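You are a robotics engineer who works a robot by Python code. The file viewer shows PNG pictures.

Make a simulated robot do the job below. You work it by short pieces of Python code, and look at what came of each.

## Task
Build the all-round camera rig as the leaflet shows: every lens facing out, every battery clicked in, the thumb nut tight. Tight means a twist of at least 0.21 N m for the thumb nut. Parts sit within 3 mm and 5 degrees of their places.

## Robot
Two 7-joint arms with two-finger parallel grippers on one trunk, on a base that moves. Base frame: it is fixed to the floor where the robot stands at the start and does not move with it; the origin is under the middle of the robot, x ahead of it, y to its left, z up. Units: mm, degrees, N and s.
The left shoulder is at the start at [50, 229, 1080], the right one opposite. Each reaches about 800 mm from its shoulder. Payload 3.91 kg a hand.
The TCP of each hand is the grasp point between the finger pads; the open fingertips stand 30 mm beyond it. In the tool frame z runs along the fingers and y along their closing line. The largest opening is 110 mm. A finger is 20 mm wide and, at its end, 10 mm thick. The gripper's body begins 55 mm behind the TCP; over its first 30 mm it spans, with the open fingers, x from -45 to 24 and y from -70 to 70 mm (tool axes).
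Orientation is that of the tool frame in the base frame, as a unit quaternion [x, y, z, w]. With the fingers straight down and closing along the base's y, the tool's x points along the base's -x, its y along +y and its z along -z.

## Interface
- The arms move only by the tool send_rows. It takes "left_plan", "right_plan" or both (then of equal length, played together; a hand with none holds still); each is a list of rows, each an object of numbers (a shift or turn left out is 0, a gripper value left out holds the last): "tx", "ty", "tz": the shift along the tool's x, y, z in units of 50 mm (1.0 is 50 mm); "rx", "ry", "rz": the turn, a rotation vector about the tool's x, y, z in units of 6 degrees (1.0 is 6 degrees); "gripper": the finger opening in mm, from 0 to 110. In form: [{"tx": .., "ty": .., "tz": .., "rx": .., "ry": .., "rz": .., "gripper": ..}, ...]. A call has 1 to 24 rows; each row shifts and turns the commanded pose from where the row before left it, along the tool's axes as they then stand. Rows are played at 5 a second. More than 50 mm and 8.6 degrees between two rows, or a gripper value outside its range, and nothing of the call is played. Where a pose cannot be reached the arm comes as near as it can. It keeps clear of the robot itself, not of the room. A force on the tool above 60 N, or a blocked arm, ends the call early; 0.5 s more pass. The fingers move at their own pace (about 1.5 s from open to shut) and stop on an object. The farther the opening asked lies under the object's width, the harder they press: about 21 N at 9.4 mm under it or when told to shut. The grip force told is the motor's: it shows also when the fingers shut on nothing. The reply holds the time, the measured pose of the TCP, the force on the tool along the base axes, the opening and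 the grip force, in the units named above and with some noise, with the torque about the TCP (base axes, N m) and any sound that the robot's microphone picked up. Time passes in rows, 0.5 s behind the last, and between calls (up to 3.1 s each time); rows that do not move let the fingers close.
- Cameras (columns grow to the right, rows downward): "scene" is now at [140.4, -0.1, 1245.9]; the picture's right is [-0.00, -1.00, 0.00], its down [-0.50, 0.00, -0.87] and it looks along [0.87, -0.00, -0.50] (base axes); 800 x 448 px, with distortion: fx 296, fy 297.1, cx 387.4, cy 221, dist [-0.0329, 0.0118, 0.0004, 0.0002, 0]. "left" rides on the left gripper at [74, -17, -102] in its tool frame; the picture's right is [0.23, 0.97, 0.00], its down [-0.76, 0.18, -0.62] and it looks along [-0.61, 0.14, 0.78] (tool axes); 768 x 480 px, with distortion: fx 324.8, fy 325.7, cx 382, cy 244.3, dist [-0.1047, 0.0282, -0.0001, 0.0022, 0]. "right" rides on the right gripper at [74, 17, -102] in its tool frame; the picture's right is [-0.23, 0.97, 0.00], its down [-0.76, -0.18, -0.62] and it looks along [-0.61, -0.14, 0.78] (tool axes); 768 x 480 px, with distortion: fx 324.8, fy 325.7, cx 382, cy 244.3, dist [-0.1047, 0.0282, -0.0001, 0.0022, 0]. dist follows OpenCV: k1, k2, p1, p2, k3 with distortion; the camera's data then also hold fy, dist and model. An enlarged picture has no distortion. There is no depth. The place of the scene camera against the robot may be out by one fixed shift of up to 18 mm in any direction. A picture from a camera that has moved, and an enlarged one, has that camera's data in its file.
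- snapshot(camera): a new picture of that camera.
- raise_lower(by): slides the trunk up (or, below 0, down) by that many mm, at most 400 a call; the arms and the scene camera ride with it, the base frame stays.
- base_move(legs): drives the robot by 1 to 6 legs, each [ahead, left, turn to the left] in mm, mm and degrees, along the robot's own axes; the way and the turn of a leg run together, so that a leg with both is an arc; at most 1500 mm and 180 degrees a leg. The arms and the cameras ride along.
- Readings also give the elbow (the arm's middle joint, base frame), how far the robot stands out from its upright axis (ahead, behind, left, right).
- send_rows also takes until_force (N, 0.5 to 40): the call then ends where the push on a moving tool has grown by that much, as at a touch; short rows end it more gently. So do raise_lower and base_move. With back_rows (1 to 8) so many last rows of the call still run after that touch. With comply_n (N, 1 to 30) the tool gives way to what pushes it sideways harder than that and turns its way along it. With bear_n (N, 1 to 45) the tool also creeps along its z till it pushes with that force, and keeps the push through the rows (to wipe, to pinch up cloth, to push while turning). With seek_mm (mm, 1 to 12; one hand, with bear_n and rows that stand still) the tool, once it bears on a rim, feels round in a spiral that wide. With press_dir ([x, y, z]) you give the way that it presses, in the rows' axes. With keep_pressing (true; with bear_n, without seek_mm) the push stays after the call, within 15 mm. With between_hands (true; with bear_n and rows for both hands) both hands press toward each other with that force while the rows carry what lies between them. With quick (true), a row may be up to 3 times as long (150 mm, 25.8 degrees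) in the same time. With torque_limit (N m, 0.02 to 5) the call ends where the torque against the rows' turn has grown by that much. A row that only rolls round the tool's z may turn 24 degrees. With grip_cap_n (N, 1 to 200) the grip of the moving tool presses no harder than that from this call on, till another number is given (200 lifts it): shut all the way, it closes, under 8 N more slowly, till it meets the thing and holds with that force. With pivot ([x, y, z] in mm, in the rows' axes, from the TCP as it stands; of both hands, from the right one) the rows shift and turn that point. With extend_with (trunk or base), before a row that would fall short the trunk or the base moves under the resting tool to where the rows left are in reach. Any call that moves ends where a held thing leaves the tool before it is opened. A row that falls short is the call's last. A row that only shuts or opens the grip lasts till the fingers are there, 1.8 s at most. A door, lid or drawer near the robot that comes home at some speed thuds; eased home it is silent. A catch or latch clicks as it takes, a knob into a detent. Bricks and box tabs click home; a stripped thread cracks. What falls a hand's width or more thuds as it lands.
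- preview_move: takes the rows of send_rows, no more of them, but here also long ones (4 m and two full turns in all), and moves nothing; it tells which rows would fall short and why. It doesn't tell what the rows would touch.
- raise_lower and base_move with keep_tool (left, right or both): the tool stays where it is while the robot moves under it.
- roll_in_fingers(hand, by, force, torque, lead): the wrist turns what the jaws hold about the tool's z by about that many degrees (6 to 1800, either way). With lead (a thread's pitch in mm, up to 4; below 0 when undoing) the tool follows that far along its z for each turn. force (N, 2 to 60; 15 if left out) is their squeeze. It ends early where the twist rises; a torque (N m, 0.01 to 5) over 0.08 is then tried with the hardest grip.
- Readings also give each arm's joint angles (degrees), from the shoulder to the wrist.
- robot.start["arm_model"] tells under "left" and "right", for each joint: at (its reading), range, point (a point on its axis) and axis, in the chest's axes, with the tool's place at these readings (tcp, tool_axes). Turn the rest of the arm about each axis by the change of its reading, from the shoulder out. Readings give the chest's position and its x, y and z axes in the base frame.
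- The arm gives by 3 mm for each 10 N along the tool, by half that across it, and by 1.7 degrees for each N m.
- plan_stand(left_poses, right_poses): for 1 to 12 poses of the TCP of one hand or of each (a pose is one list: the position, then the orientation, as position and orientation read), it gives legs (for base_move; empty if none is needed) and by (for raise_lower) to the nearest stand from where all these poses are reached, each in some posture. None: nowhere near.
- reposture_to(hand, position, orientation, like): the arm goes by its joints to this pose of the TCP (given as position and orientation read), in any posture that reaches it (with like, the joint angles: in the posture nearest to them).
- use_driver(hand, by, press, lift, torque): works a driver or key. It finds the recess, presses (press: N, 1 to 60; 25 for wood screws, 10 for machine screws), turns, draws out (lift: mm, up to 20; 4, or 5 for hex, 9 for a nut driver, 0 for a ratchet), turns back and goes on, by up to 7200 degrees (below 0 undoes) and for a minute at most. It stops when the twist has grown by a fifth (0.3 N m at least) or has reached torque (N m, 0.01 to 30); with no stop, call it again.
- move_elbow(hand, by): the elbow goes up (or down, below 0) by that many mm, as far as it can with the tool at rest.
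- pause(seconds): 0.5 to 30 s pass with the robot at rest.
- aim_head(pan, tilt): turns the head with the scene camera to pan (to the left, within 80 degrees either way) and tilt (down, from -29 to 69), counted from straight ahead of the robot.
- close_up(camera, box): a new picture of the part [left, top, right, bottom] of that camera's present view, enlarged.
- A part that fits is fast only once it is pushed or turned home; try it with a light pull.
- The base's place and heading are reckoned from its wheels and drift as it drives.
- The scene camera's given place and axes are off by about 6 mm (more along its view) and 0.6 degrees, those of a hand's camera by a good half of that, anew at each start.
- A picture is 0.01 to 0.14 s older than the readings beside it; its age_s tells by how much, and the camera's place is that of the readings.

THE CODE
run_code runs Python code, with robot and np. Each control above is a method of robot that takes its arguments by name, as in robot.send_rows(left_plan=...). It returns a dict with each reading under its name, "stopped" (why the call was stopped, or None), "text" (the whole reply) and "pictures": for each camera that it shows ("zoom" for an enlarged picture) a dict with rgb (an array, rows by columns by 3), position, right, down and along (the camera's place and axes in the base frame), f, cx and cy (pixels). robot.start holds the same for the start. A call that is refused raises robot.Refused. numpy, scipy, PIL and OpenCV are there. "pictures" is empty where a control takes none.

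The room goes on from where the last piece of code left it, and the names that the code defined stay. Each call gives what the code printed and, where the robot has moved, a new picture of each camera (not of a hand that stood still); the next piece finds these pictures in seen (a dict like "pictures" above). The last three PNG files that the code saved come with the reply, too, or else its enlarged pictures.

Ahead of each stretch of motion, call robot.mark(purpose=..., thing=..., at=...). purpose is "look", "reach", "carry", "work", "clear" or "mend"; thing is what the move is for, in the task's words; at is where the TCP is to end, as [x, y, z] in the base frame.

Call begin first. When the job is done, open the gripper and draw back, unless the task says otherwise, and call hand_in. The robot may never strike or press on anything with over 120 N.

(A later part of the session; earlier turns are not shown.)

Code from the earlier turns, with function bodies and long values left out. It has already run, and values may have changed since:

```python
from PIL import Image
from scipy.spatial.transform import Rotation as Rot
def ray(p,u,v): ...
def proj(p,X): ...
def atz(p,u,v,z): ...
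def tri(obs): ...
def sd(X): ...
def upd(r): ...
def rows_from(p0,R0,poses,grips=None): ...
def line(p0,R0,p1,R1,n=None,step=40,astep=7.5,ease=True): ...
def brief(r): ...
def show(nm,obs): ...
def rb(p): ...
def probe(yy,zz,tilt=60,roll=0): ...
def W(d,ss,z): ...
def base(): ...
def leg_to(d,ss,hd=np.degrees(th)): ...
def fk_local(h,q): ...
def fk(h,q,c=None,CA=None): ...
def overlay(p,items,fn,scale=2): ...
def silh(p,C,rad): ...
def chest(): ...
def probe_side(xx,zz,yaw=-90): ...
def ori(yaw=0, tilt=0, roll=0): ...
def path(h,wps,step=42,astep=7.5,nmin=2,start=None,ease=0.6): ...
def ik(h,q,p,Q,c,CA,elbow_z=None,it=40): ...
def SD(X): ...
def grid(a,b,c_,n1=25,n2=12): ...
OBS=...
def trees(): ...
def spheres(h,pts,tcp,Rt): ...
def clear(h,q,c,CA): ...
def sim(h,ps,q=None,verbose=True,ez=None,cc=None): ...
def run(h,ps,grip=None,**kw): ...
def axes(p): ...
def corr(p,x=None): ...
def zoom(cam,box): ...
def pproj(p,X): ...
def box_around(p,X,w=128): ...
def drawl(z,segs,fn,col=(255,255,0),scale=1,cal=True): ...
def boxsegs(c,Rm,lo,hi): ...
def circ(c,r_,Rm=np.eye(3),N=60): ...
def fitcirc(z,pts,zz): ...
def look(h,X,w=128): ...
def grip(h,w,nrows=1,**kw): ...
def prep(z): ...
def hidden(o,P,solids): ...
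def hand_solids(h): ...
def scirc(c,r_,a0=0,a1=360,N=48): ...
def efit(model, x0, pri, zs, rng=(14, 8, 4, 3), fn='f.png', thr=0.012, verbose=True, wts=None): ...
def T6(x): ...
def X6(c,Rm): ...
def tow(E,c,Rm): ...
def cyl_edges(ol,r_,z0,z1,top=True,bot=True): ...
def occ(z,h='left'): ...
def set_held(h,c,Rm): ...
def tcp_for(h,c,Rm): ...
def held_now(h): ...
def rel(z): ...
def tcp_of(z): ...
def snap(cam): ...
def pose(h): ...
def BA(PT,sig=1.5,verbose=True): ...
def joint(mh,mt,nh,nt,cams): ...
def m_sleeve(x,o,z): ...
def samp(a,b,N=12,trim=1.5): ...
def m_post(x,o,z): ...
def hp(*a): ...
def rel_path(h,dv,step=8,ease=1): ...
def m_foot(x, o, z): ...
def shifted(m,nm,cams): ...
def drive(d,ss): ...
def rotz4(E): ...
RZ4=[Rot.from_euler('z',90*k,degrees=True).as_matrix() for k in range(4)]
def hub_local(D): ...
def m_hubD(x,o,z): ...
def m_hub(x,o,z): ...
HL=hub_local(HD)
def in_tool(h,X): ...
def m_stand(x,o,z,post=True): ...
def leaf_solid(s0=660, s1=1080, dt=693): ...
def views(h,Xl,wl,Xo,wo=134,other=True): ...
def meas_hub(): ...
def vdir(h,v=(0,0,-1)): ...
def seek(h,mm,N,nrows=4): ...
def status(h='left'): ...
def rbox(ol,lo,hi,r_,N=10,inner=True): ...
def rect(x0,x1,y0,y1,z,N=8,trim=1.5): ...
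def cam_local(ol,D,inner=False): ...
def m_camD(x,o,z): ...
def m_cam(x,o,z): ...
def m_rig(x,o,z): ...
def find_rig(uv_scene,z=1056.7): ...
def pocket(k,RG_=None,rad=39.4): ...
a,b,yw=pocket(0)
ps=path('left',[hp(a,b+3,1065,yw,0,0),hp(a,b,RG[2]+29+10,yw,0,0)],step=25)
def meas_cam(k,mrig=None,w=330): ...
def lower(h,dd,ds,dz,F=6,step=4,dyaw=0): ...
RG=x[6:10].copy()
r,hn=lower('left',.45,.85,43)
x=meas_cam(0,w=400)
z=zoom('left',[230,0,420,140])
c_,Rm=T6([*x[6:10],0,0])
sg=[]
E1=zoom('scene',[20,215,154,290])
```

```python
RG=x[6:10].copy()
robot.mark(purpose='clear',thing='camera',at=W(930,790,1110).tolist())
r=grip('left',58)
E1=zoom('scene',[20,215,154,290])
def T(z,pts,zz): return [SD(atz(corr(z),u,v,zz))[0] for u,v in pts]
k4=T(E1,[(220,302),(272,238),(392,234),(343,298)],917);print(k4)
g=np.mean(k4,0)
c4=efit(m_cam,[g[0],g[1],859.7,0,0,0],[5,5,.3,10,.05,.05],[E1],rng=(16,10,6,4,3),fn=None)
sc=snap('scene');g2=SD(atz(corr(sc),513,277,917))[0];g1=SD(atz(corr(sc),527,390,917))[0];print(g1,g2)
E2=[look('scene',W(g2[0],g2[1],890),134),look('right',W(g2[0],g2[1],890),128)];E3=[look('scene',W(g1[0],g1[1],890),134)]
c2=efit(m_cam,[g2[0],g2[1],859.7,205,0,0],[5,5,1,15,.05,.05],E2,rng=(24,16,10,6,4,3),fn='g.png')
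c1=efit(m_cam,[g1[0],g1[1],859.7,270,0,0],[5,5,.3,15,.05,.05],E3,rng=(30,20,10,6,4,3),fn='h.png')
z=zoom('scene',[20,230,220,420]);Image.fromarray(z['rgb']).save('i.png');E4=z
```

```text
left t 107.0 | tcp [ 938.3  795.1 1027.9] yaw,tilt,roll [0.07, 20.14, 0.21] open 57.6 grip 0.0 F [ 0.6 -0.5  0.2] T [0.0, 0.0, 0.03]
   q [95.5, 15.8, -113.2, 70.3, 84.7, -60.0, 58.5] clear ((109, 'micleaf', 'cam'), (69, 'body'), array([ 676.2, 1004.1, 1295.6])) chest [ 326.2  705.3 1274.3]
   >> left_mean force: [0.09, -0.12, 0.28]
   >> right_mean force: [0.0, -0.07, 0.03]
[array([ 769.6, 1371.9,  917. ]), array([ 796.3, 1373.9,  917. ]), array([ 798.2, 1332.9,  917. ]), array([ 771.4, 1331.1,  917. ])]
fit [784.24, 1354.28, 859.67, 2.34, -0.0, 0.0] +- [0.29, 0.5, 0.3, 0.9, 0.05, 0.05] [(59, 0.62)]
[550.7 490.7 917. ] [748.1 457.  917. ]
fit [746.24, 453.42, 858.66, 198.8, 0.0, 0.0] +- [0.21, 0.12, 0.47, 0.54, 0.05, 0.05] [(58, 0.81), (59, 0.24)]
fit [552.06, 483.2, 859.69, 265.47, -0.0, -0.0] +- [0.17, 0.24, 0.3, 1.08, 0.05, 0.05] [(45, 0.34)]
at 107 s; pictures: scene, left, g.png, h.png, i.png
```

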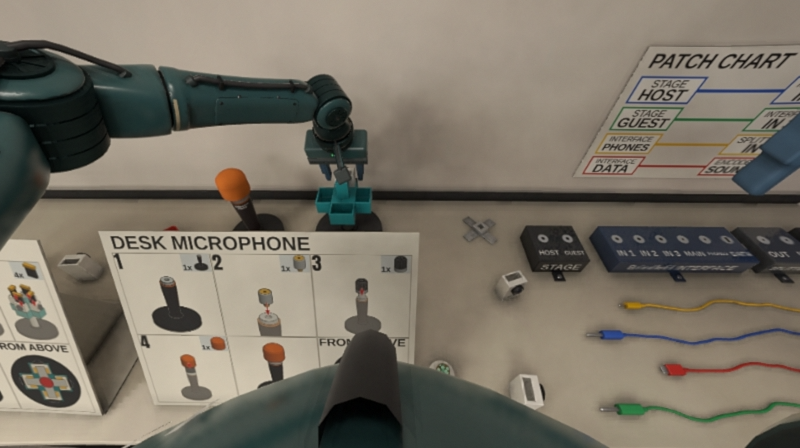

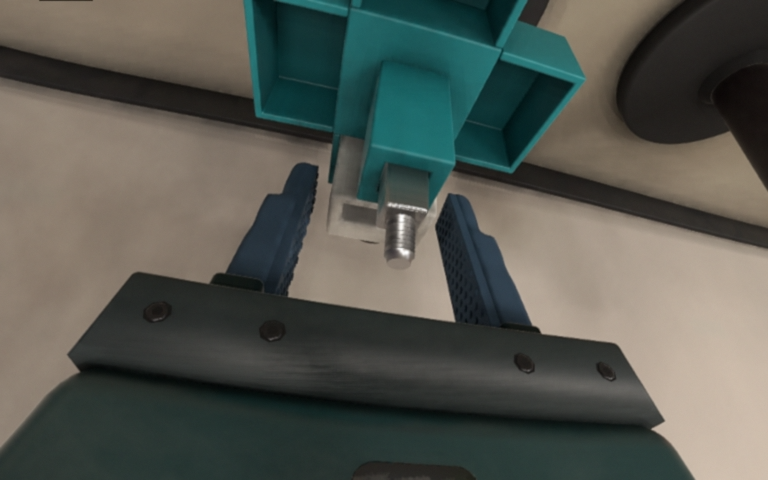

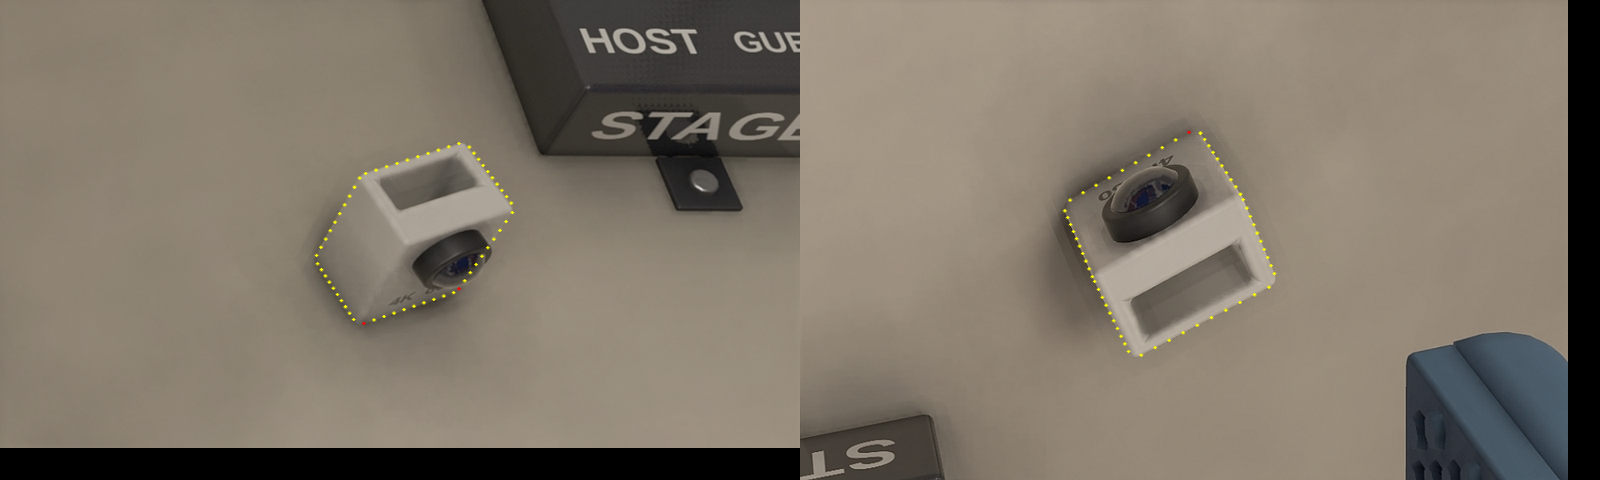

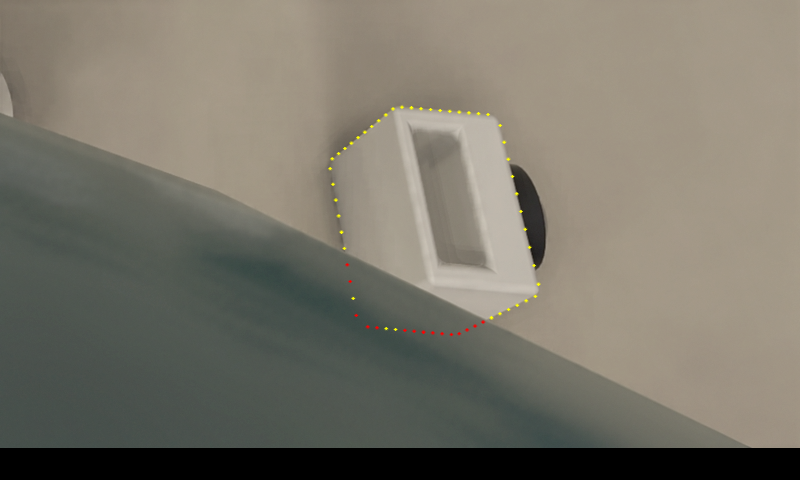

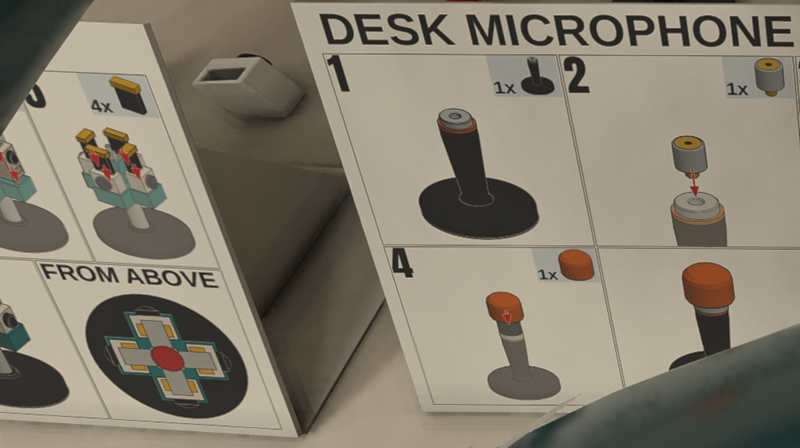

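```python
print('wedge',T(E4,[(352,195),(262,315)],860),'corners',T(E4,[(146,22),(293,3)],1123))
OFF=np.array([-16,-5,0.])
OBS['rigleaf']=grid((692,1158,1123),(708,1577,1123),(540,1158,858),60,30);OBS['micleaf']=grid((707,668,1123),(702,1088,1123),(552,668,858),60,30)
OBS['rigwedge']=grid((715,1200,860),(727,1540,860),(640,1200,1030),40,15);OBS['micwedge']=grid((725,705,860),(722,1050,860),(650,705,1030),40,15)
OBS['post']=np.array([(919,800,z) for z in np.linspace(1030,1052,6)])
TR=trees()
c,CA=chest();dv=W(-6,-130,0);cc=(c+dv,CA);Q2=ori(c2[3]-180,10)
ps=path('left',[(W(936,795,1098),ori(0,19)),(W(905,750,1135),ori(5,16)),(W(830,640,1150),ori(14,12))]);q=sim('left',ps)
st=(ps[-1][0]+dv,ps[-1][1]);G=W(c2[0],c2[1],907)-Q2.apply([0,0,18])
sim('left',path('left',[(G+[0,0,100],Q2),(G,Q2)],start=st),q=q,cc=cc);
```

```text
wedge [array([ 696.4, 1229.5,  860. ]), array([ 601.5, 1239.8,  860. ])] corners [array([ 675.3, 1152.4, 1123. ]), array([ 689. , 1082.2, 1123. ])]
0 [ 937.  796. 1059.] err 0.0 (26, 'post', 'tip') wall (66, 'body') elb [ 674. 1008. 1312.] [  98.   16. -112.   71.   87.  -63.   57.]
1 [ 936.  795. 1099.] err 0.0 (33, 'post', 'tip') wall (67, 'body') elb [ 670. 1010. 1331.] [ 102.   17. -110.   71.   91.  -67.   55.]
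2 [ 917.  767. 1128.] err 0.0 (51, 'post', 'tip') wall (80, 'body') elb [ 670.  993. 1348.] [ 105.   14. -108.   72.   94.  -73.   61.]
3 [ 893.  732. 1140.] err 0.0 (77, 'post', 'tip') wall (99, 'body') elb [ 671.  971. 1357.] [ 107.   10. -107.   73.   96.  -76.   68.]
4 [ 869.  697. 1146.] err 0.0 (108, 'micleaf', 'cam') wall (118, 'body') elb [ 672.  947. 1363.] [ 108.    5. -106.   73.   98.  -78.   75.]
5 [ 843.  659. 1150.] err 0.0 (109, 'micleaf', 'cam') wall (139, 'body') elb [ 670.  918. 1367.] [ 108.    0. -105.   72.   99.  -80.   82.]
6 [ 830.  640. 1150.] err 0.0 (115, 'micleaf', 'cam') wall (150, 'body') elb [ 669.  903. 1367.] [ 108.   -3. -104.   71.  100.  -81.   85.]
0 [ 804.  496. 1133.] err 0.0 (142, 'micleaf', 'body') wall (176, 'body') elb [ 663.  765. 1362.] [ 108.   -4. -105.   74.  100.  -80.   90.]
1 [ 774.  474. 1101.] err 0.0 (137, 'micleaf', 'body') wall (203, 'body') elb [ 664.  748. 1351.] [ 106.   -7. -106.   77.   98.  -78.   98.]
2 [ 753.  459. 1067.] err 0.0 (143, 'micleaf', 'fore') wall (223, 'body') elb [ 664.  733. 1335.] [ 103.  -10. -108.   78.   97.  -75.  103.]
3 [ 743.  453. 1030.] err 0.0 (120, 'micleaf', 'fore') wall (231, 'body') elb [ 665.  722. 1315.] [  99.  -12. -111.   77.   95.  -72.  106.]
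4 [743. 452. 990.] err 0.0 (94, 'micleaf', 'fore') wall (230, 'body') elb [ 665.  716. 1292.] [  95.  -14. -115.   75.   92.  -69.  107.]
5 [743. 452. 947.] err 0.0 (67, 'micleaf', 'fore') wall (230, 'body') elb [ 663.  708. 1265.] [  90.  -15. -118.   71.   89.  -66.  107.]
6 [743. 452. 925.] err 0.0 (53, 'micleaf', 'fore') wall (230, 'body') elb [ 661.  703. 1251.] [  87.  -16. -120.   69.   88.  -64.  107.]
at 107 s; pictures: none, as the robot has not moved
```

```python
robot.mark(purpose='reach',thing='camera',at=G.tolist())
ps=path('left',[(W(936,795,1098),ori(0,19)),(W(900,755,1135),ori(5,16)),(W(815,660,1150),ori(15,12))])
r=run('left',ps,grip=[58,58,60,64]+[64]*20)
r=drive(322,545)
```

```text
left t 108.8 | tcp [ 815.1  662.3 1149.4] yaw,tilt,roll [14.95, 11.92, 0.04] open 63.7 grip 0.0 F [0.5 0.  0.2] T [0.02, -0.04, -0.01]
   q [109.7, 2.0, -104.5, 79.0, 100.2, -80.7, 89.1] clear ((102, 'micleaf', 'cam'), (165, 'body'), array([ 668.1,  928.7, 1373.8])) chest [ 326.1  705.2 1273.7]
left t 111.3 | tcp [ 811.5  495.5 1147.9] yaw,tilt,roll [14.57, 11.91, -0.13] open 63.7 grip 0.1 F [ 0.1 -0.4 -0.2] T [-0.02, -0.02, 0.0]
   q [109.6, 2.1, -104.5, 79.0, 100.1, -80.6, 88.9] clear ((153, 'micleaf', 'body'), (171, 'body'), array([ 663.3,  762.8, 1374.5])) chest [ 319.8  540.8 1275. ]
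base [319.3 541.    0. ] -41.1
at 111 s; pictures: scene, right, left
```

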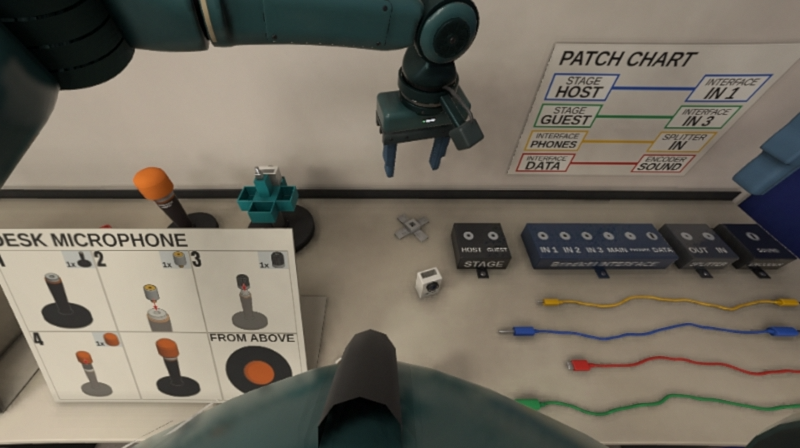

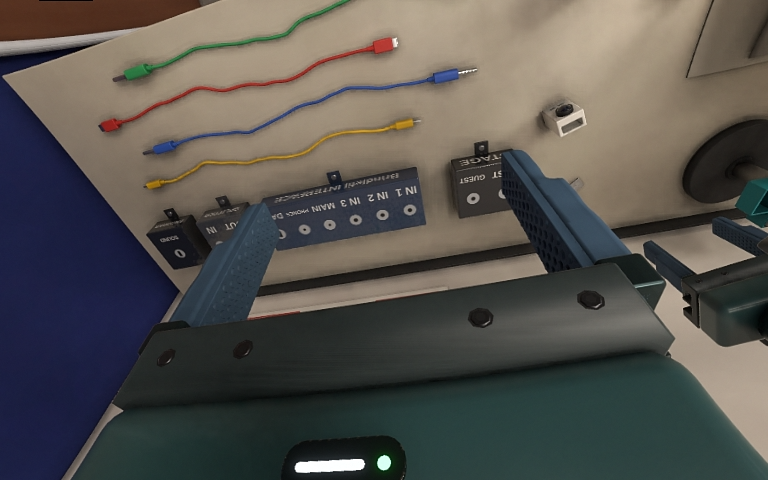

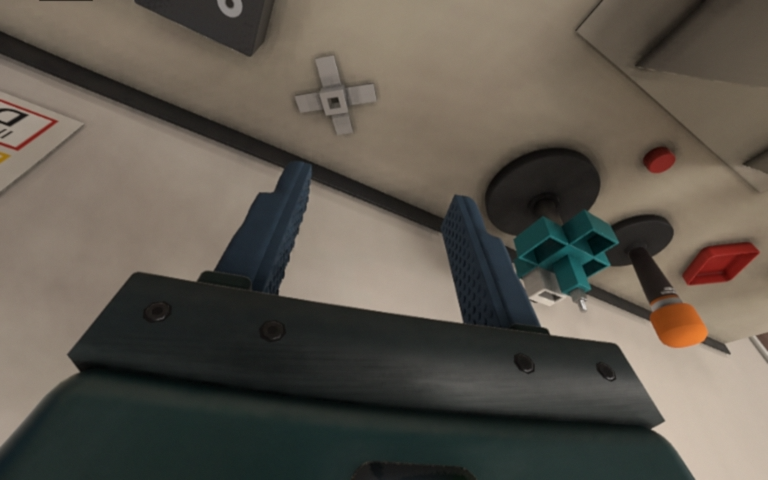

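```python
K1=zoom('left',[265,48,405,140]);K2=zoom('left',[596,120,724,200]);K3=zoom('scene',[345,190,479,265])
Image.fromarray(np.vstack([K1['rgb'],K2['rgb']])).save('g.png');Image.fromarray(K3['rgb']).save('h.png')
sc=snap('scene');g2=SD(atz(corr(sc),429,275,917))[0]
E2=[look('scene',W(g2[0],g2[1],890),134),look('right',W(g2[0],g2[1],890),128)]
c2=efit(m_cam,[g2[0],g2[1],859.7,198.8,0,0],[5,5,1,3,.05,.05],E2,rng=(20,10,6,4,3),fn=None)
g=SD(atz(corr(snap('left')),585,308,1056.7))[0];print(g)
zs=[occ(look('left',W(g[0],g[1],1000),150)),look('scene',W(g[0],g[1],1000),134)]
x=efit(shifted(m_rig,4,['scene']),np.r_[g[:2],957.7,0,0,0,0],[5,5,1,2,2,2,2],zs,rng=(20,12,6,4,3));RG=x[:4].copy()
```

```text
fit [746.75, 451.84, 856.9, 198.47, -0.0, 0.0] +- [0.17, 0.14, 0.34, 0.7, 0.05, 0.05] [(60, 0.58), (60, 0.52)]
[ 898.5  782.4 1056.7]
fit [905.64, 790.38, 957.54, -0.26, -0.1, -6.06, -1.49] +- [0.23, 0.49, 0.36, 0.11, 0.98, 0.68, 0.94] [(250, 0.56), (187, 0.75)]
at 111 s; pictures: g.png, h.png, f.png
```

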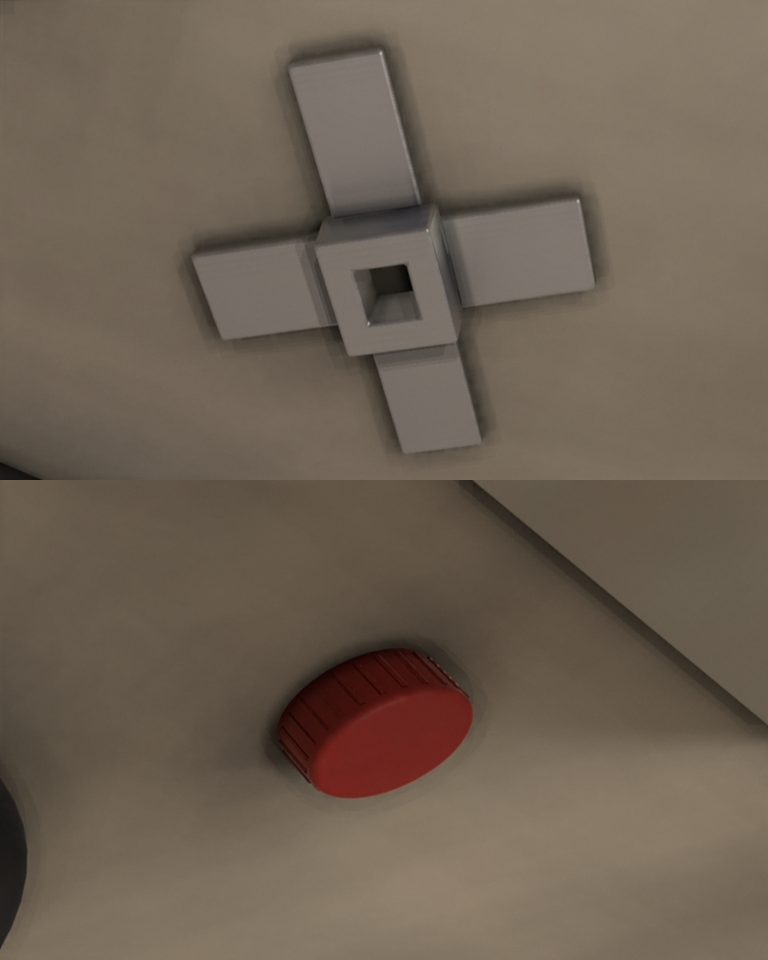

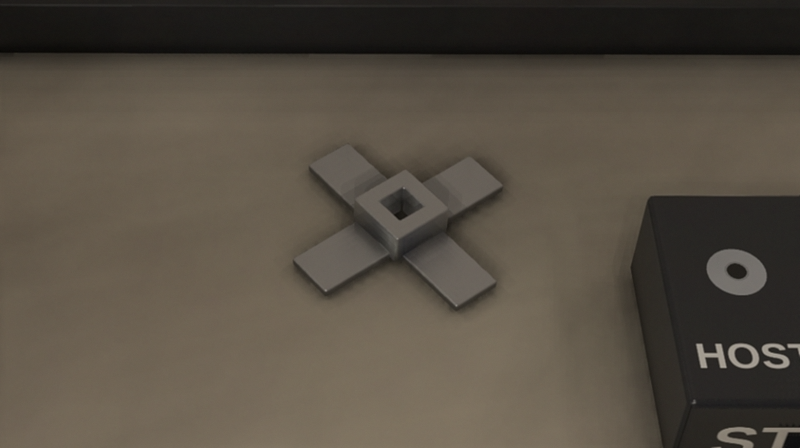

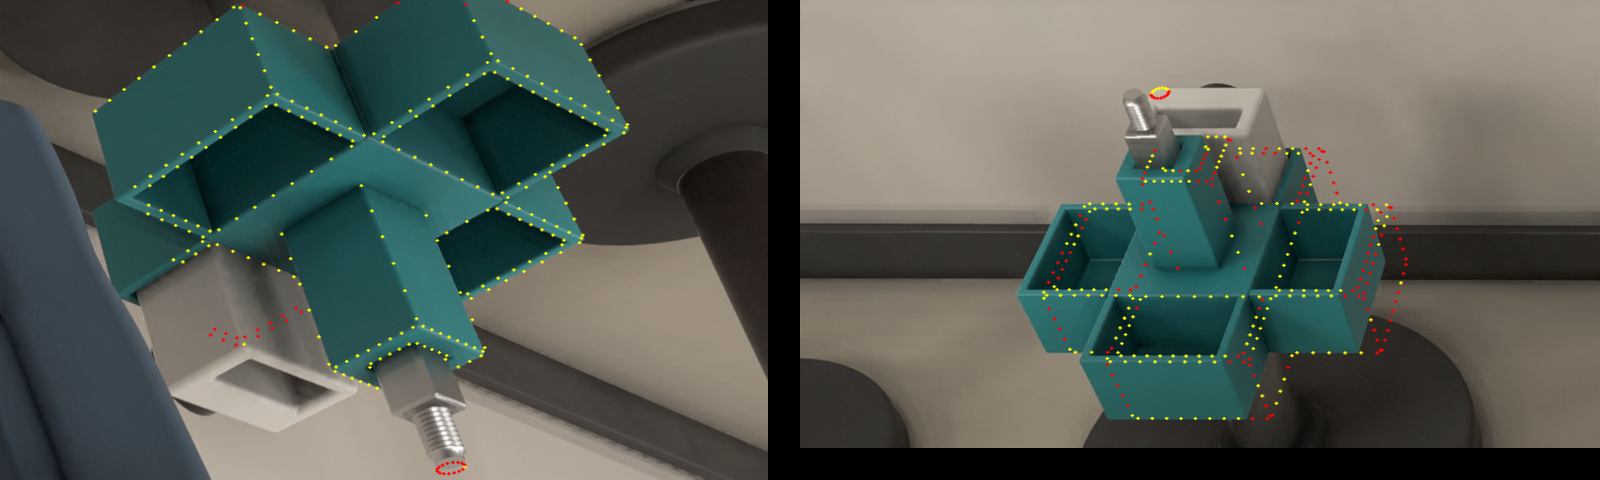

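```python
def cam_grasp(cp,side,tilt):
    # side +1: hand camera on the lens side
    Q=ori((cp[3]-(180 if side>0 else 0)+180)%360-180,tilt);return W(cp[0],cp[1],917.1-10)-Q.apply([0,0,18]),Q
def fit_cam(cp,w=220,h='left',zs_extra=[]):
    zs=[occ(look(h,W(cp[0],cp[1],893),w),h)]+zs_extra
    return efit(m_cam,np.r_[cp[:2],859.7,cp[3],0,0],[3,3,1,2,.2,.2],zs,rng=(20,12,8,4,3))
G,Qc=cam_grasp(c2,1,10)
ps=path('left',[(G+W(5,3,125),Qc),(G+[0,0,48],Qc)]);sim('left',ps[-1:])
r=run('left',ps,grip=64);c2=fit_cam(c2)
```

```text
0 [744. 451. 973.] err 0.0 (87, 'micleaf', 'fore') wall (230, 'body') elb [ 674.  710. 1288.] [  94.   -8. -116.   81.   88.  -67.  109.]
left t 112.9 | tcp [740.6 451.8 974.5] yaw,tilt,roll [18.62, 10.01, -0.13] open 63.7 grip 0.0 F [-0.   0.9  0.1] T [0.03, 0.02, 0.03]
   q [94.5, -7.8, -116.4, 82.3, 88.2, -67.0, 109.8] clear ((88, 'micleaf', 'fore'), (234, 'body'), array([ 673.7,  711.1, 1290.2])) chest [ 319.8  540.8 1275.1]
fit [743.87, 452.19, 859.52, 198.48, -0.02, 0.04] +- [0.19, 0.17, 0.36, 0.39, 0.17, 0.16] [(60, 0.16)]
at 113 s; pictures: scene, left, f.png
```

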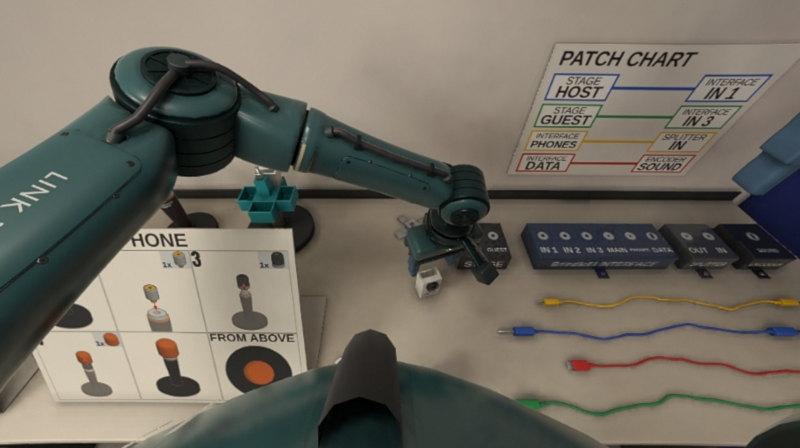

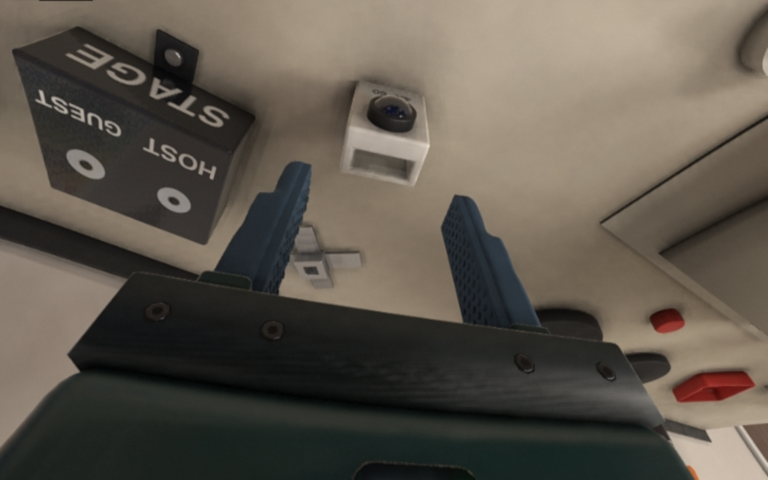

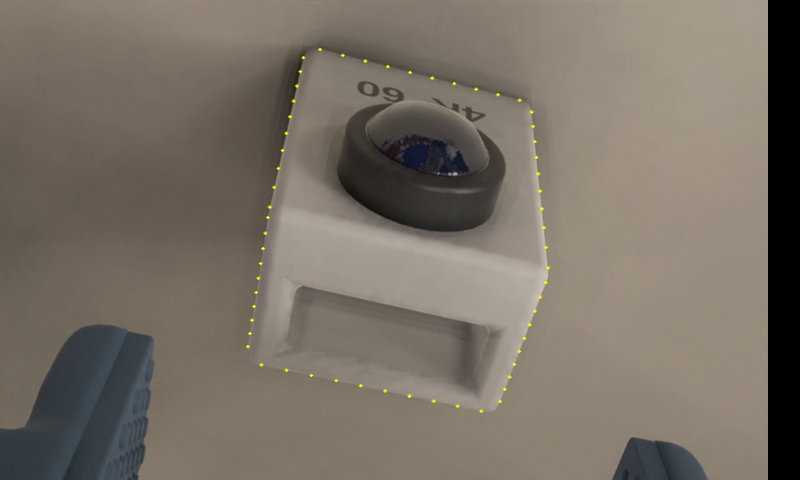

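```python
z=look('left',W(c2[0],c2[1],893),220);c_,Rm=T6(c2)
for u,v,dz in[(300,285,0),(487,324,0),(390,301,0),(284,277,0),(508,327,0),(272,353,0),(490,400,0),(290,343,2),(477,385,2)]:
    print((u,v),(atz(corr(z),u,v,c2[2]+57.4-dz)-c_)@Rm)
def pick_cam(cp,side,tilt):
    G,Qc=cam_grasp(cp,side,tilt)
    r=run('left',path('left',[(G+[0,0,30],Qc),(G,Qc)],step=16),grip=58)
    x=fit_cam(cp,270);o=in_tool('left',W(x[0],x[1],x[2]+47.4));print('in tool',o)
    if abs(o[1])<2.5 and abs(o[0])<4.5:
        r=grip('left',0);x=fit_cam(x,270);set_held('left',*T6(x))
    return x
c2=pick_cam(c2,1,10)
```

```text
(300, 285) [ 5.  13.3 57.4]
(487, 324) [  5.5 -15.3  57.4]
(390, 301) [ 5.7 -0.2 57.4]
(284, 277) [ 5.7 15.8 57.4]
(508, 327) [  5.8 -18.5  57.4]
(272, 353) [-7.8 15.6 57.4]
(490, 400) [ -7.9 -19.9  57.4]
(290, 343) [-6.7 13.1 55.4]
(477, 385) [ -7.  -17.5  55.4]
left t 114.1 | tcp [742.1 450.7 925.6] yaw,tilt,roll [18.63, 10.16, -0.15] open 57.5 grip 0.0 F [-0.8 -0.7 -0.3] T [-0.01, 0.0, 0.02]
   q [88.7, -9.9, -120.1, 77.5, 84.6, -63.5, 109.9] clear ((58, 'micleaf', 'fore'), (233, 'body'), array([ 671.3,  700.5, 1258.3])) chest [ 319.7  540.7 1275.1]
fit [745.69, 453.03, 859.46, 198.73, 0.01, 0.07] +- [0.2, 0.19, 0.28, 0.49, 0.19, 0.16] [(60, 0.31)]
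in tool [-0.8  1.1 19.2]
left t 115.1 | tcp [742.3 450.8 924. ] yaw,tilt,roll [18.5, 9.85, 0.32] open 41.3 grip 20.8 F [-1.1 -0.3  0.1] T [-0.03, 0.06, -0.02]
   q [88.4, -10.1, -119.9, 76.9, 85.2, -64.0, 109.1] clear ((58, 'micleaf', 'fore'), (233, 'body'), array([ 671.1,  699.4, 1256.7])) chest [ 319.8  540.8 1275.1]
   >> left_mean force: [-0.29, 0.26, 0.39]
   >> right_mean force: [-0.11, -0.13, -0.05]
fit [745.96, 452.01, 859.16, 198.32, 0.02, -0.0] +- [0.24, 0.22, 0.38, 0.62, 0.19, 0.18] [(39, 0.24)]
at 115 s; pictures: scene, left, f.png
```

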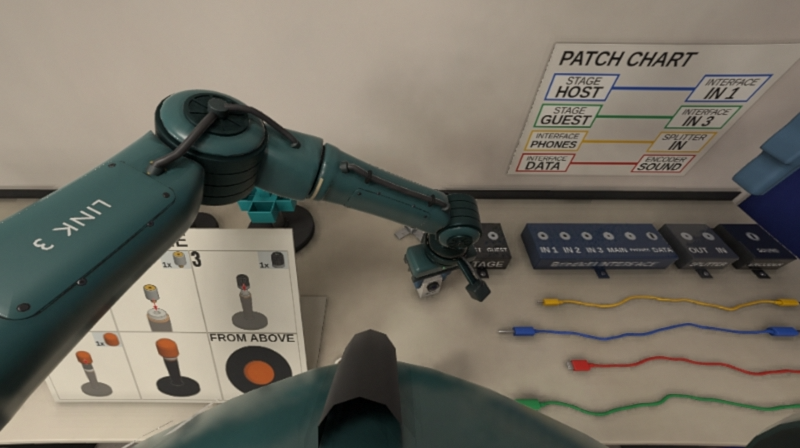

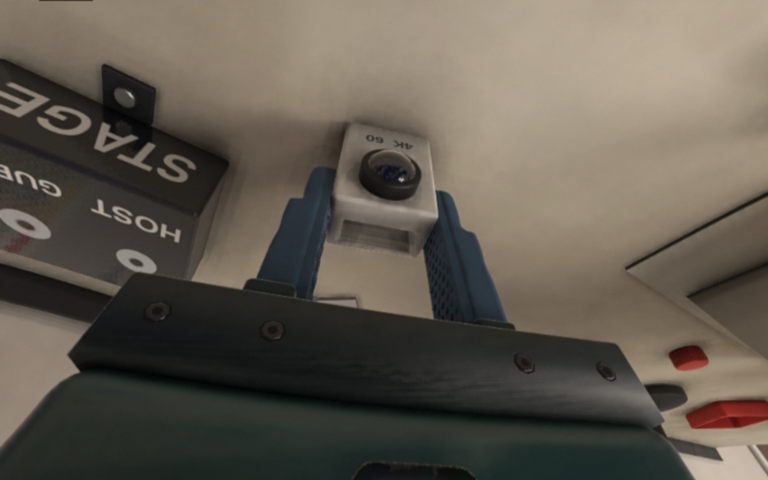

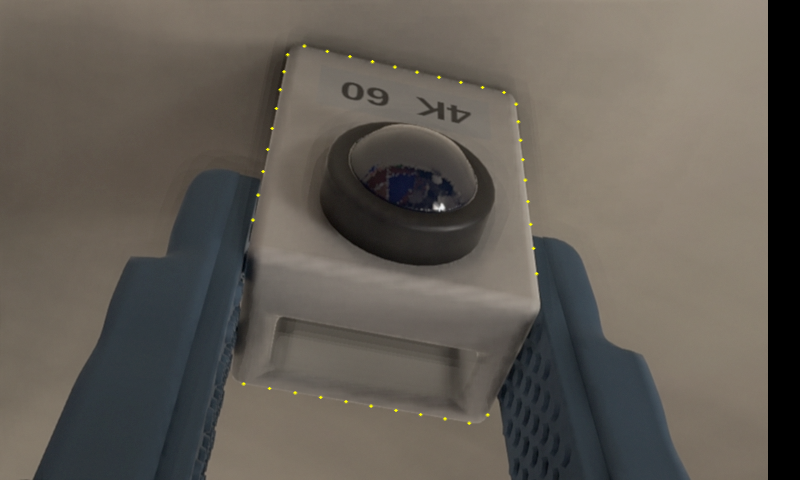

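```python
PLACED=[0]
def m_rig(x,o,z):
    c,Rm=T6([*x[:4],0,0]);E=tow(HL[0],c,Rm);sol=[(c,Rm,lo,hi) for lo,hi in HL[1]]
    E=np.vstack([E,tow(scirc([0,0,99.4],2.8,N=16),c,Rm)]);sol+=[(c,Rm,(-5.5,-5.5,0),(5.5,5.5,85.2)),(c,Rm,(-3.6,-3.6,0),(3.6,3.6,98.9))]
    for k in PLACED: sol+=[(c,Rm@RZ4[k],(24.8,-21.6,29.5),(54,21.6,62)),(c,Rm@RZ4[k],(53,-13,29.5),(64,13,57))]
    return E,sol
OFF=np.array([RG[0]-919,RG[1]-797,0])
a,b,yw=pocket(2)
robot.mark(purpose='carry',thing='camera',at=W(a-3,b,1027).tolist())
ps=path('left',[hp(750,455,905,198,0,0),hp(840,560,1020,188,0,0),hp(a-2,b-60,1035,yw,0,0),hp(a,b,RG[2]+29+14,yw,0,0)],step=38);sim('left',ps);
```

```text
0 [744. 452. 949.] err 0.0 (71, 'micleaf', 'fore') wall (233, 'body') elb [ 673.  705. 1272.] [  91.   -9. -118.   79.   87.  -66.  109.]
1 [749. 457. 983.] err 0.0 (90, 'micleaf', 'fore') wall (228, 'body') elb [ 675.  717. 1293.] [  95.   -7. -115.   82.   89.  -68.  106.]
2 [ 764.  473. 1015.] err 0.0 (106, 'micleaf', 'fore') wall (215, 'body') elb [ 676.  737. 1313.] [  98.   -3. -113.   83.   92.  -70.  101.]
3 [ 786.  497. 1045.] err 0.0 (113, 'micleaf', 'body') wall (195, 'body') elb [ 675.  762. 1328.] [ 101.    2. -112.   84.   94.  -71.   94.]
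4 [ 810.  526. 1069.] err 0.0 (103, 'micleaf', 'body') wall (173, 'body') elb [ 673.  787. 1339.] [ 103.    6. -111.   84.   95.  -72.   86.]
5 [ 832.  554. 1083.] err 0.0 (107, 'micleaf', 'body') wall (153, 'body') elb [ 670.  809. 1343.] [ 104.   10. -110.   83.   96.  -73.   79.]
6 [ 847.  582. 1089.] err 0.0 (111, 'micleaf', 'cam') wall (140, 'body') elb [ 666.  830. 1344.] [ 104.   14. -110.   82.   97.  -73.   73.]
7 [ 855.  620. 1094.] err 0.0 (88, 'micleaf', 'cam') wall (135, 'body') elb [ 658.  860. 1345.] [ 105.   20. -111.   84.   96.  -73.   67.]
8 [ 858.  662. 1097.] err 0.0 (72, 'micleaf', 'cam') wall (133, 'body') elb [ 646.  892. 1346.] [ 106.   26. -111.   87.   96.  -73.   62.]
9 [ 859.  704. 1099.] err 0.0 (72, 'micleaf', 'cam') wall (134, 'body') elb [ 630.  923. 1345.] [ 107.   33. -112.   89.   96.  -72.   56.]
10 [ 861.  741. 1098.] err 0.0 (56, 'post', 'tip') wall (133, 'body') elb [ 616.  946. 1342.] [ 107.   38. -112.   90.   96.  -72.   50.]
11 [ 862.  775. 1078.] err 0.0 (29, 'post', 'tip') wall (132, 'body') elb [ 606.  963. 1331.] [ 105.   42. -114.   90.   94.  -70.   46.]
12 [ 862.  791. 1065.] err 0.0 (25, 'post', 'tip') wall (132, 'body') elb [ 601.  971. 1324.] [ 104.   43. -115.   89.   93.  -69.   44.]
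at 115 s; pictures: none, as the robot has not moved
```

```python
r=run('left',ps)
def meas_cam(k,w=330,cams=('scene',),fn='f.png',rng=(16,10,6,4,3)):
    h0=held_now('left');X=W(*h0[:3])
    zs=[occ(look('left',X+[0,0,8],w))]+[z for z in views('left',[],[],X+[0,0,5],150) if z['cam'] in cams]
    x=efit(joint(m_cam,m_rig,6,4,['right','scene']),np.r_[h0,RG,0,-2,1,-1.5,.5,1],[.5,.5,.5,.4,.4,.3,3,3,1.5,1.5]+[2.5]*6,zs,rng=rng,fn=fn)
    a,b,yw=pocket(k,x[6:10]);m=np.array([a-x[0],b-x[1],(yw-x[3]+180)%360-180]);print('miss d,s,yaw',np.round(m,2).tolist(),'tilt',np.round(x[4:6],2).tolist(),'above rim',round(x[2]-x[8]-29,2));return x,m
x,m=meas_cam(2,w=380,rng=(24,16,10,6,4,3))
```

```text
left t 118.1 | tcp [ 863.2  789.  1064.4] yaw,tilt,roll [-0.16, 10.14, 0.12] open 41.3 grip 21.0 F [-0.6 -0.4 -0.8] T [0.0, 0.0, 0.0]
   q [103.0, 44.0, -113.4, 90.0, 92.2, -68.7, 44.8] clear ((25, 'post', 'tip'), (132, 'body'), array([ 601.3,  972.6, 1321.3])) chest [ 321.2  540.5 1276. ]
fit [867.14, 788.72, 999.62, 179.67, 0.23, 0.24, 904.34, 791.16, 957.85, -0.18, -0.0, -2.0, 1.0, -1.83, 0.32, 1.31] +- [0.26, 0.18, 0.32, 0.36, 0.34, 0.25, 0.21, 0.13, 0.34, 0.12, 2.5, 2.5, 2.5, 0.85, 0.48, 0.86] [(174, 0.48), (248, 0.28)]
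miss d,s,yaw [-2.2, 2.57, 0.15] tilt [0.23, 0.24] above rim 12.78
at 118 s; pictures: scene, left, f.png
```

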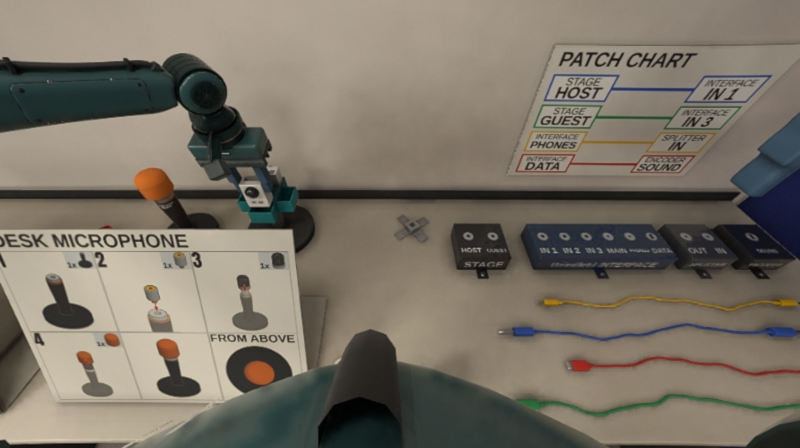

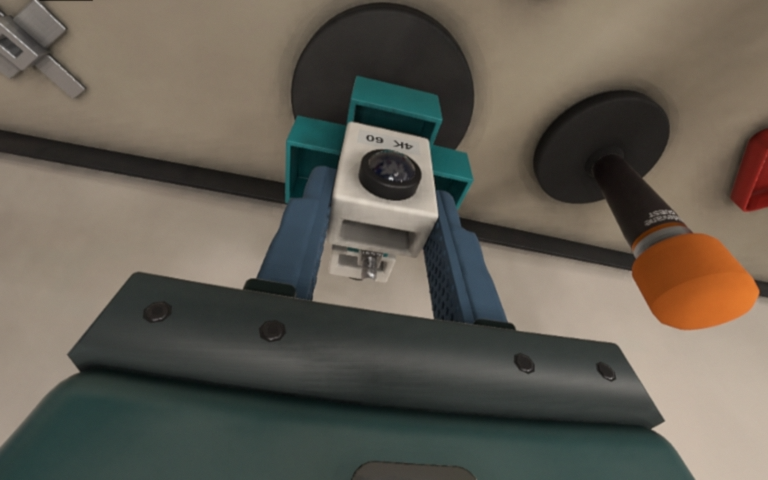

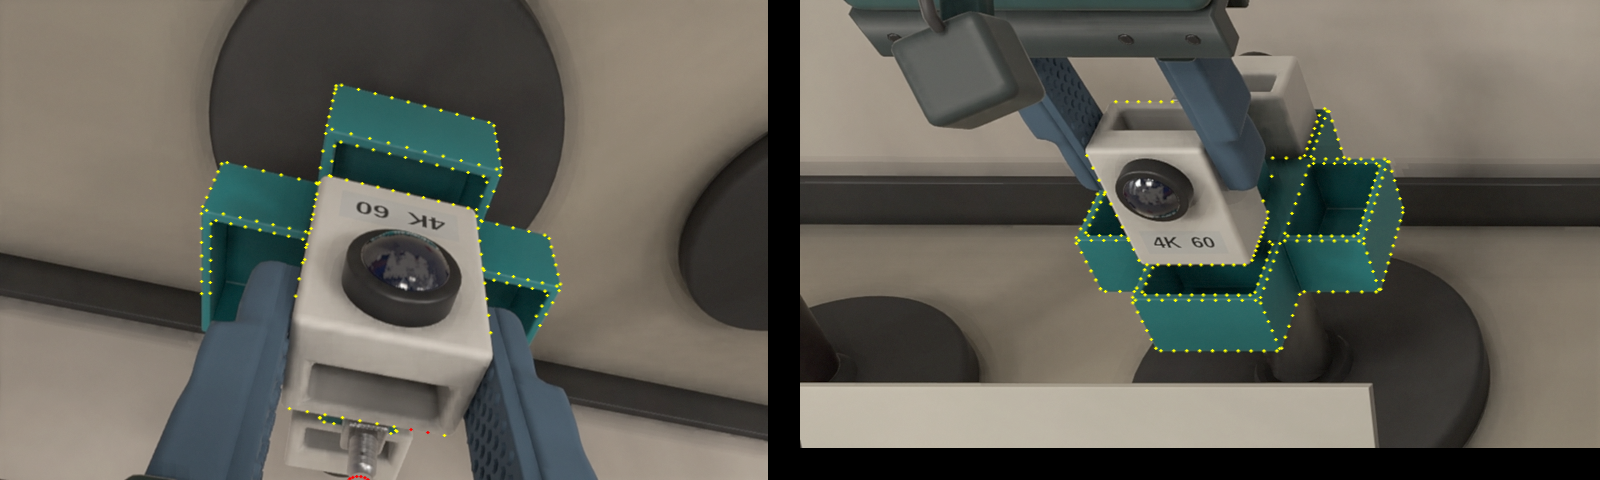

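```python
def nudge(h,dd,ds,dz,dyaw=0,step=5):
    p,Q=pose(h);Q2=Rot.from_euler('z',dyaw,degrees=True)*Q
    return run(h,path(h,[(p+W(dd,ds,dz),Q2)],step=step,ease=1))
set_held('left',*T6(x[:6]));RG=x[6:10].copy()
r=nudge('left',m[0],m[1],-8.5,m[2]);x,m=meas_cam(2,w=380)
```

```text
left t 119.0 | tcp [ 861.   792.3 1056.5] yaw,tilt,roll [-0.09, 10.06, 0.2] open 41.3 grip 20.9 F [-0.3  0.8 -0.6] T [0.02, -0.01, -0.04]
   q [103.9, 44.1, -115.7, 90.5, 92.8, -67.1, 44.9] clear ((26, 'post', 'tip'), (133, 'body'), array([ 601.4,  972.4, 1322.3])) chest [ 322.4  539.7 1274.1]
fit [864.8, 792.07, 991.73, 179.78, 0.04, 0.2, 904.54, 791.86, 957.64, -0.19, 0.0, -2.0, 1.0, -1.59, -0.2, 1.21] +- [0.26, 0.18, 0.32, 0.35, 0.34, 0.25, 0.22, 0.12, 0.34, 0.13, 2.5, 2.5, 2.5, 0.88, 0.49, 0.89] [(175, 0.45), (238, 0.31)]
miss d,s,yaw [0.34, -0.09, 0.03] tilt [0.04, 0.2] above rim 5.09
at 119 s; pictures: scene, left, f.png
```

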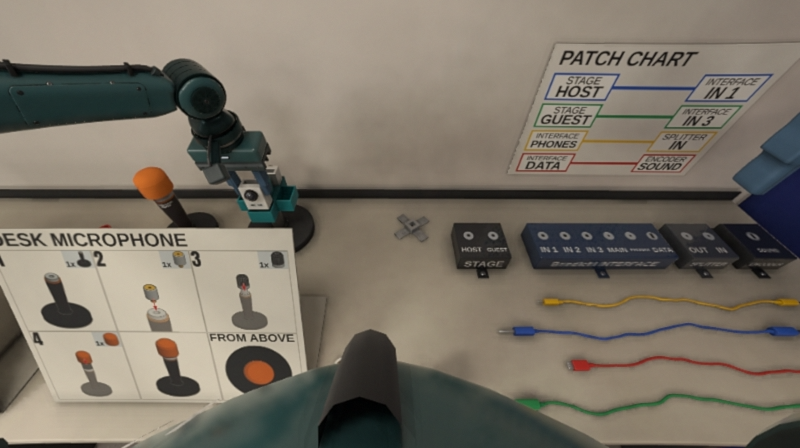

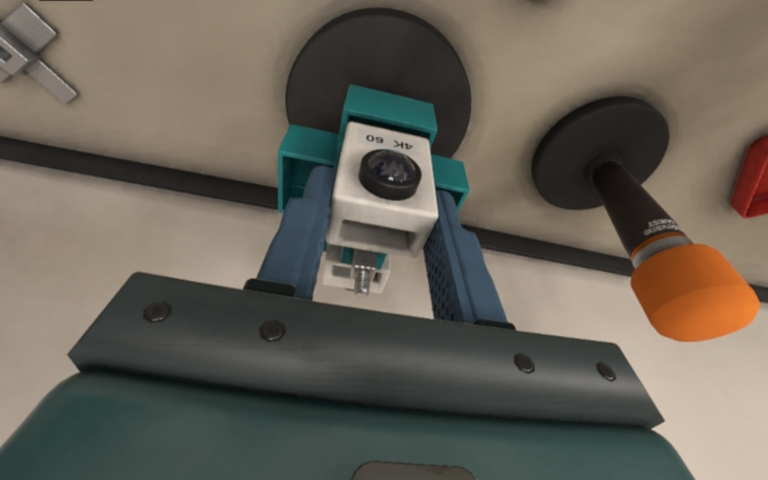

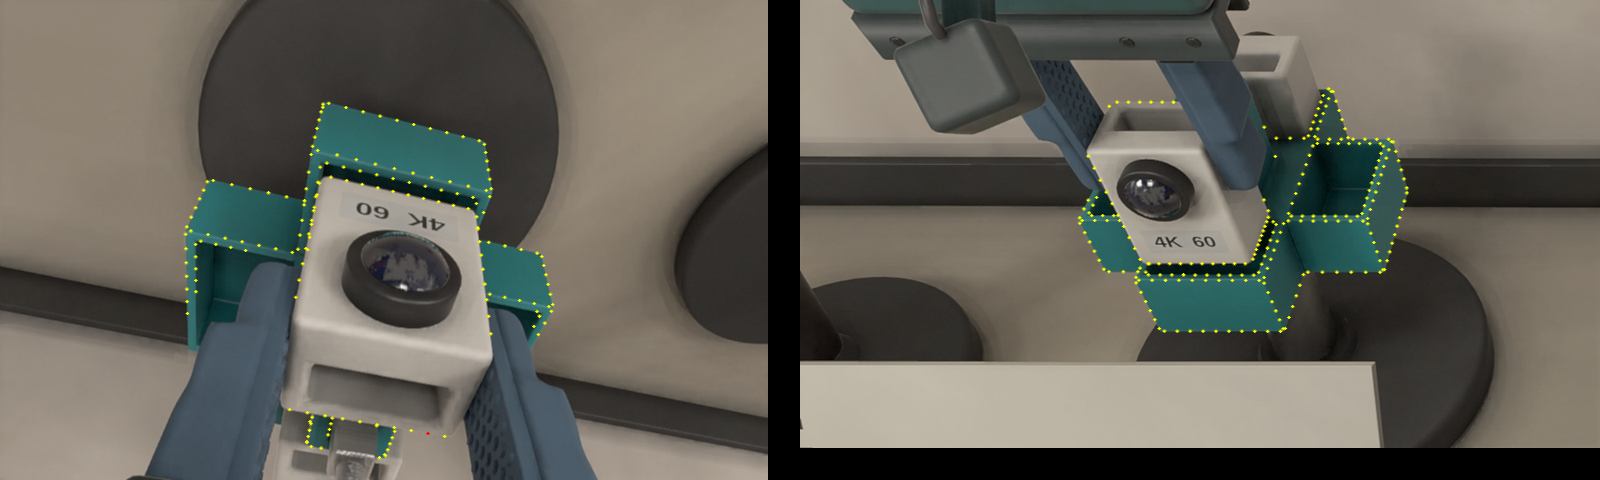

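```python
set_held('left',*T6(x[:6]));RG=x[6:10].copy()
r,hn=lower('left',m[0],m[1],36);print('above hub bottom',hn[2]-RG[2])
if hn[2]-RG[2]<5.5:
    robot.mark(purpose='clear',thing='camera',at=W(860,790,1100).tolist())
    r=grip('left',56);PLACED.append(2)
c1=np.array([551,482,859.7,265.5,0,0]);G,Qc=cam_grasp(c1,-1,5)
ps=path('left',[(W(860,790,1095),ori(0,10)),(W(820,690,1165),ori(-25,8)),(W(690,540,1150),ori(-65,6)),(G+W(15,0,125),Qc),(G+[0,0,48],Qc)]);print(len(ps));sim('left',ps+[(G,Qc)])
print(robot.preview_move(left_plan=rows_from(*pose('left'),ps+[(G,Qc)]))['text'])
```

```text
left t 121.6 | tcp [ 861.4  791.6 1025.8] yaw,tilt,roll [-0.22, 9.89, 0.21] open 41.3 grip 20.5 F [-1.7 -0.   1.2] T [0.07, 0.07, -0.01]
   q [100.0, 43.2, -115.9, 89.0, 90.5, -64.3, 45.4] clear ((31, 'post', 'tip'), (132, 'body'), array([ 606.8,  968.9, 1307.1])) chest [ 322.   539.8 1274.1]
   >> stopped in row 10 (left hand): the force on the tool changed by as much as was asked; the commanded pose now lies on the row's line, as far along as the tool got
held [865.01, 791.35, 961.06, 179.65, -0.12, 0.19]
above hub bottom 3.4232371601486875
left t 122.3 | tcp [ 863.3  791.4 1024.3] yaw,tilt,roll [-0.15, 9.87, 0.28] open 56.3 grip 0.1 F [-0.6 -1.  -0.5] T [-0.01, -0.02, 0.0]
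   q [99.8, 43.0, -115.9, 88.7, 90.5, -64.2, 45.3] clear ((31, 'post', 'tip'), (131, 'body'), array([ 608. ,  968. , 1306.4])) chest [ 322.4  539.8 1274.2]
   >> left_mean force: [-0.95, 0.27, 0.33]
   >> right_mean force: [0.18, 0.09, 0.04]
17
0 [ 862.  792. 1053.] err 0.0 (25, 'post', 'tip') wall (132, 'body') elb [ 603.  972. 1318.] [ 103.   44. -115.   90.   92.  -67.   45.]
1 [ 860.  790. 1093.] err 0.0 (32, 'post', 'tip') wall (134, 'body') elb [ 596.  975. 1334.] [ 107.   45. -113.   91.   95.  -72.   44.]
2 [ 855.  775. 1123.] err 0.0 (57, 'post', 'tip') wall (132, 'body') elb [ 596.  971. 1346.] [ 109.   44. -111.   92.   98.  -75.   38.]
3 [ 843.  739. 1149.] err 0.0 (96, 'post', 'tip') wall (136, 'body') elb [ 603.  959. 1358.] [ 111.   41. -109.   93.  101.  -78.   35.]
4 [ 827.  701. 1164.] err 0.0 (117, 'micleaf', 'cam') wall (145, 'body') elb [ 611.  943. 1368.] [ 113.   38. -107.   95.  103.  -79.   33.]
5 [ 807.  672. 1165.] err 0.0 (103, 'micleaf', 'tip') wall (158, 'body') elb [ 617.  934. 1371.] [ 113.   35. -106.   98.  104.  -79.   30.]
6 [ 785.  643. 1163.] err 0.0 (83, 'micleaf', 'tip') wall (176, 'body') elb [ 623.  922. 1373.] [ 113.   33. -104.  102.  104.  -78.   29.]
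7 [ 760.  613. 1161.] err 0.0 (72, 'micleaf', 'tip') wall (196, 'body') elb [ 631.  906. 1376.] [ 112.   30. -103.  105.  105.  -78.   27.]
8 [ 734.  583. 1158.] err 0.0 (76, 'micleaf', 'tip') wall (220, 'body') elb [ 639.  888. 1378.] [ 112.   26. -102.  107.  105.  -77.   26.]
9 [ 707.  556. 1153.] err 0.0 (94, 'micleaf', 'tip') wall (245, 'body') elb [ 647.  868. 1379.] [ 111.   22. -100.  109.  106.  -76.   25.]
10 [ 680.  532. 1147.] err 0.0 (116, 'micleaf', 'body') wall (271, 'body') elb [ 654.  847. 1379.] [111.  18. -99. 111. 105. -75.  23.]
11 [ 645.  512. 1130.] err 0.0 (122, 'micleaf', 'body') wall (307, 'body') elb [ 660.  825. 1374.] [110.  14. -99. 115. 104. -73.  23.]
12 [ 608.  496. 1103.] err 0.0 (135, 'micleaf', 'cam') wall (312, 'upper') elb [ 667.  799. 1365.] [ 108.    9. -101.  118.  100.  -70.   24.]
13 [ 577.  486. 1071.] err 0.0 (139, 'micleaf', 'cam') wall (307, 'upper') elb [ 673.  774. 1350.] [ 105.    4. -103.  121.   95.  -67.   24.]
14 [ 562.  483. 1037.] err 0.0 (131, 'micleaf', 'cam') wall (303, 'upper') elb [ 677.  757. 1332.] [ 102.    1. -107.  121.   89.  -65.   24.]
15 [553. 483. 995.] err 0.0 (108, 'micleaf', 'fore') wall (300, 'upper') elb [ 679.  743. 1308.] [  98.   -2. -113.  120.   82.  -62.   28.]
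16 [551. 484. 973.] err 0.0 (94, 'micleaf', 'fore') wall (300, 'upper') elb [ 680.  738. 1295.] [  95.   -3. -116.  119.   79.  -60.   29.]
17 [551. 484. 925.] err 0.0 (64, 'micleaf', 'fore') wall (300, 'upper') elb [ 679.  728. 1264.] [  90.   -5. -122.  115.   72.  -57.   30.]
every row is in reach
at 122 s; pictures: scene, left
```

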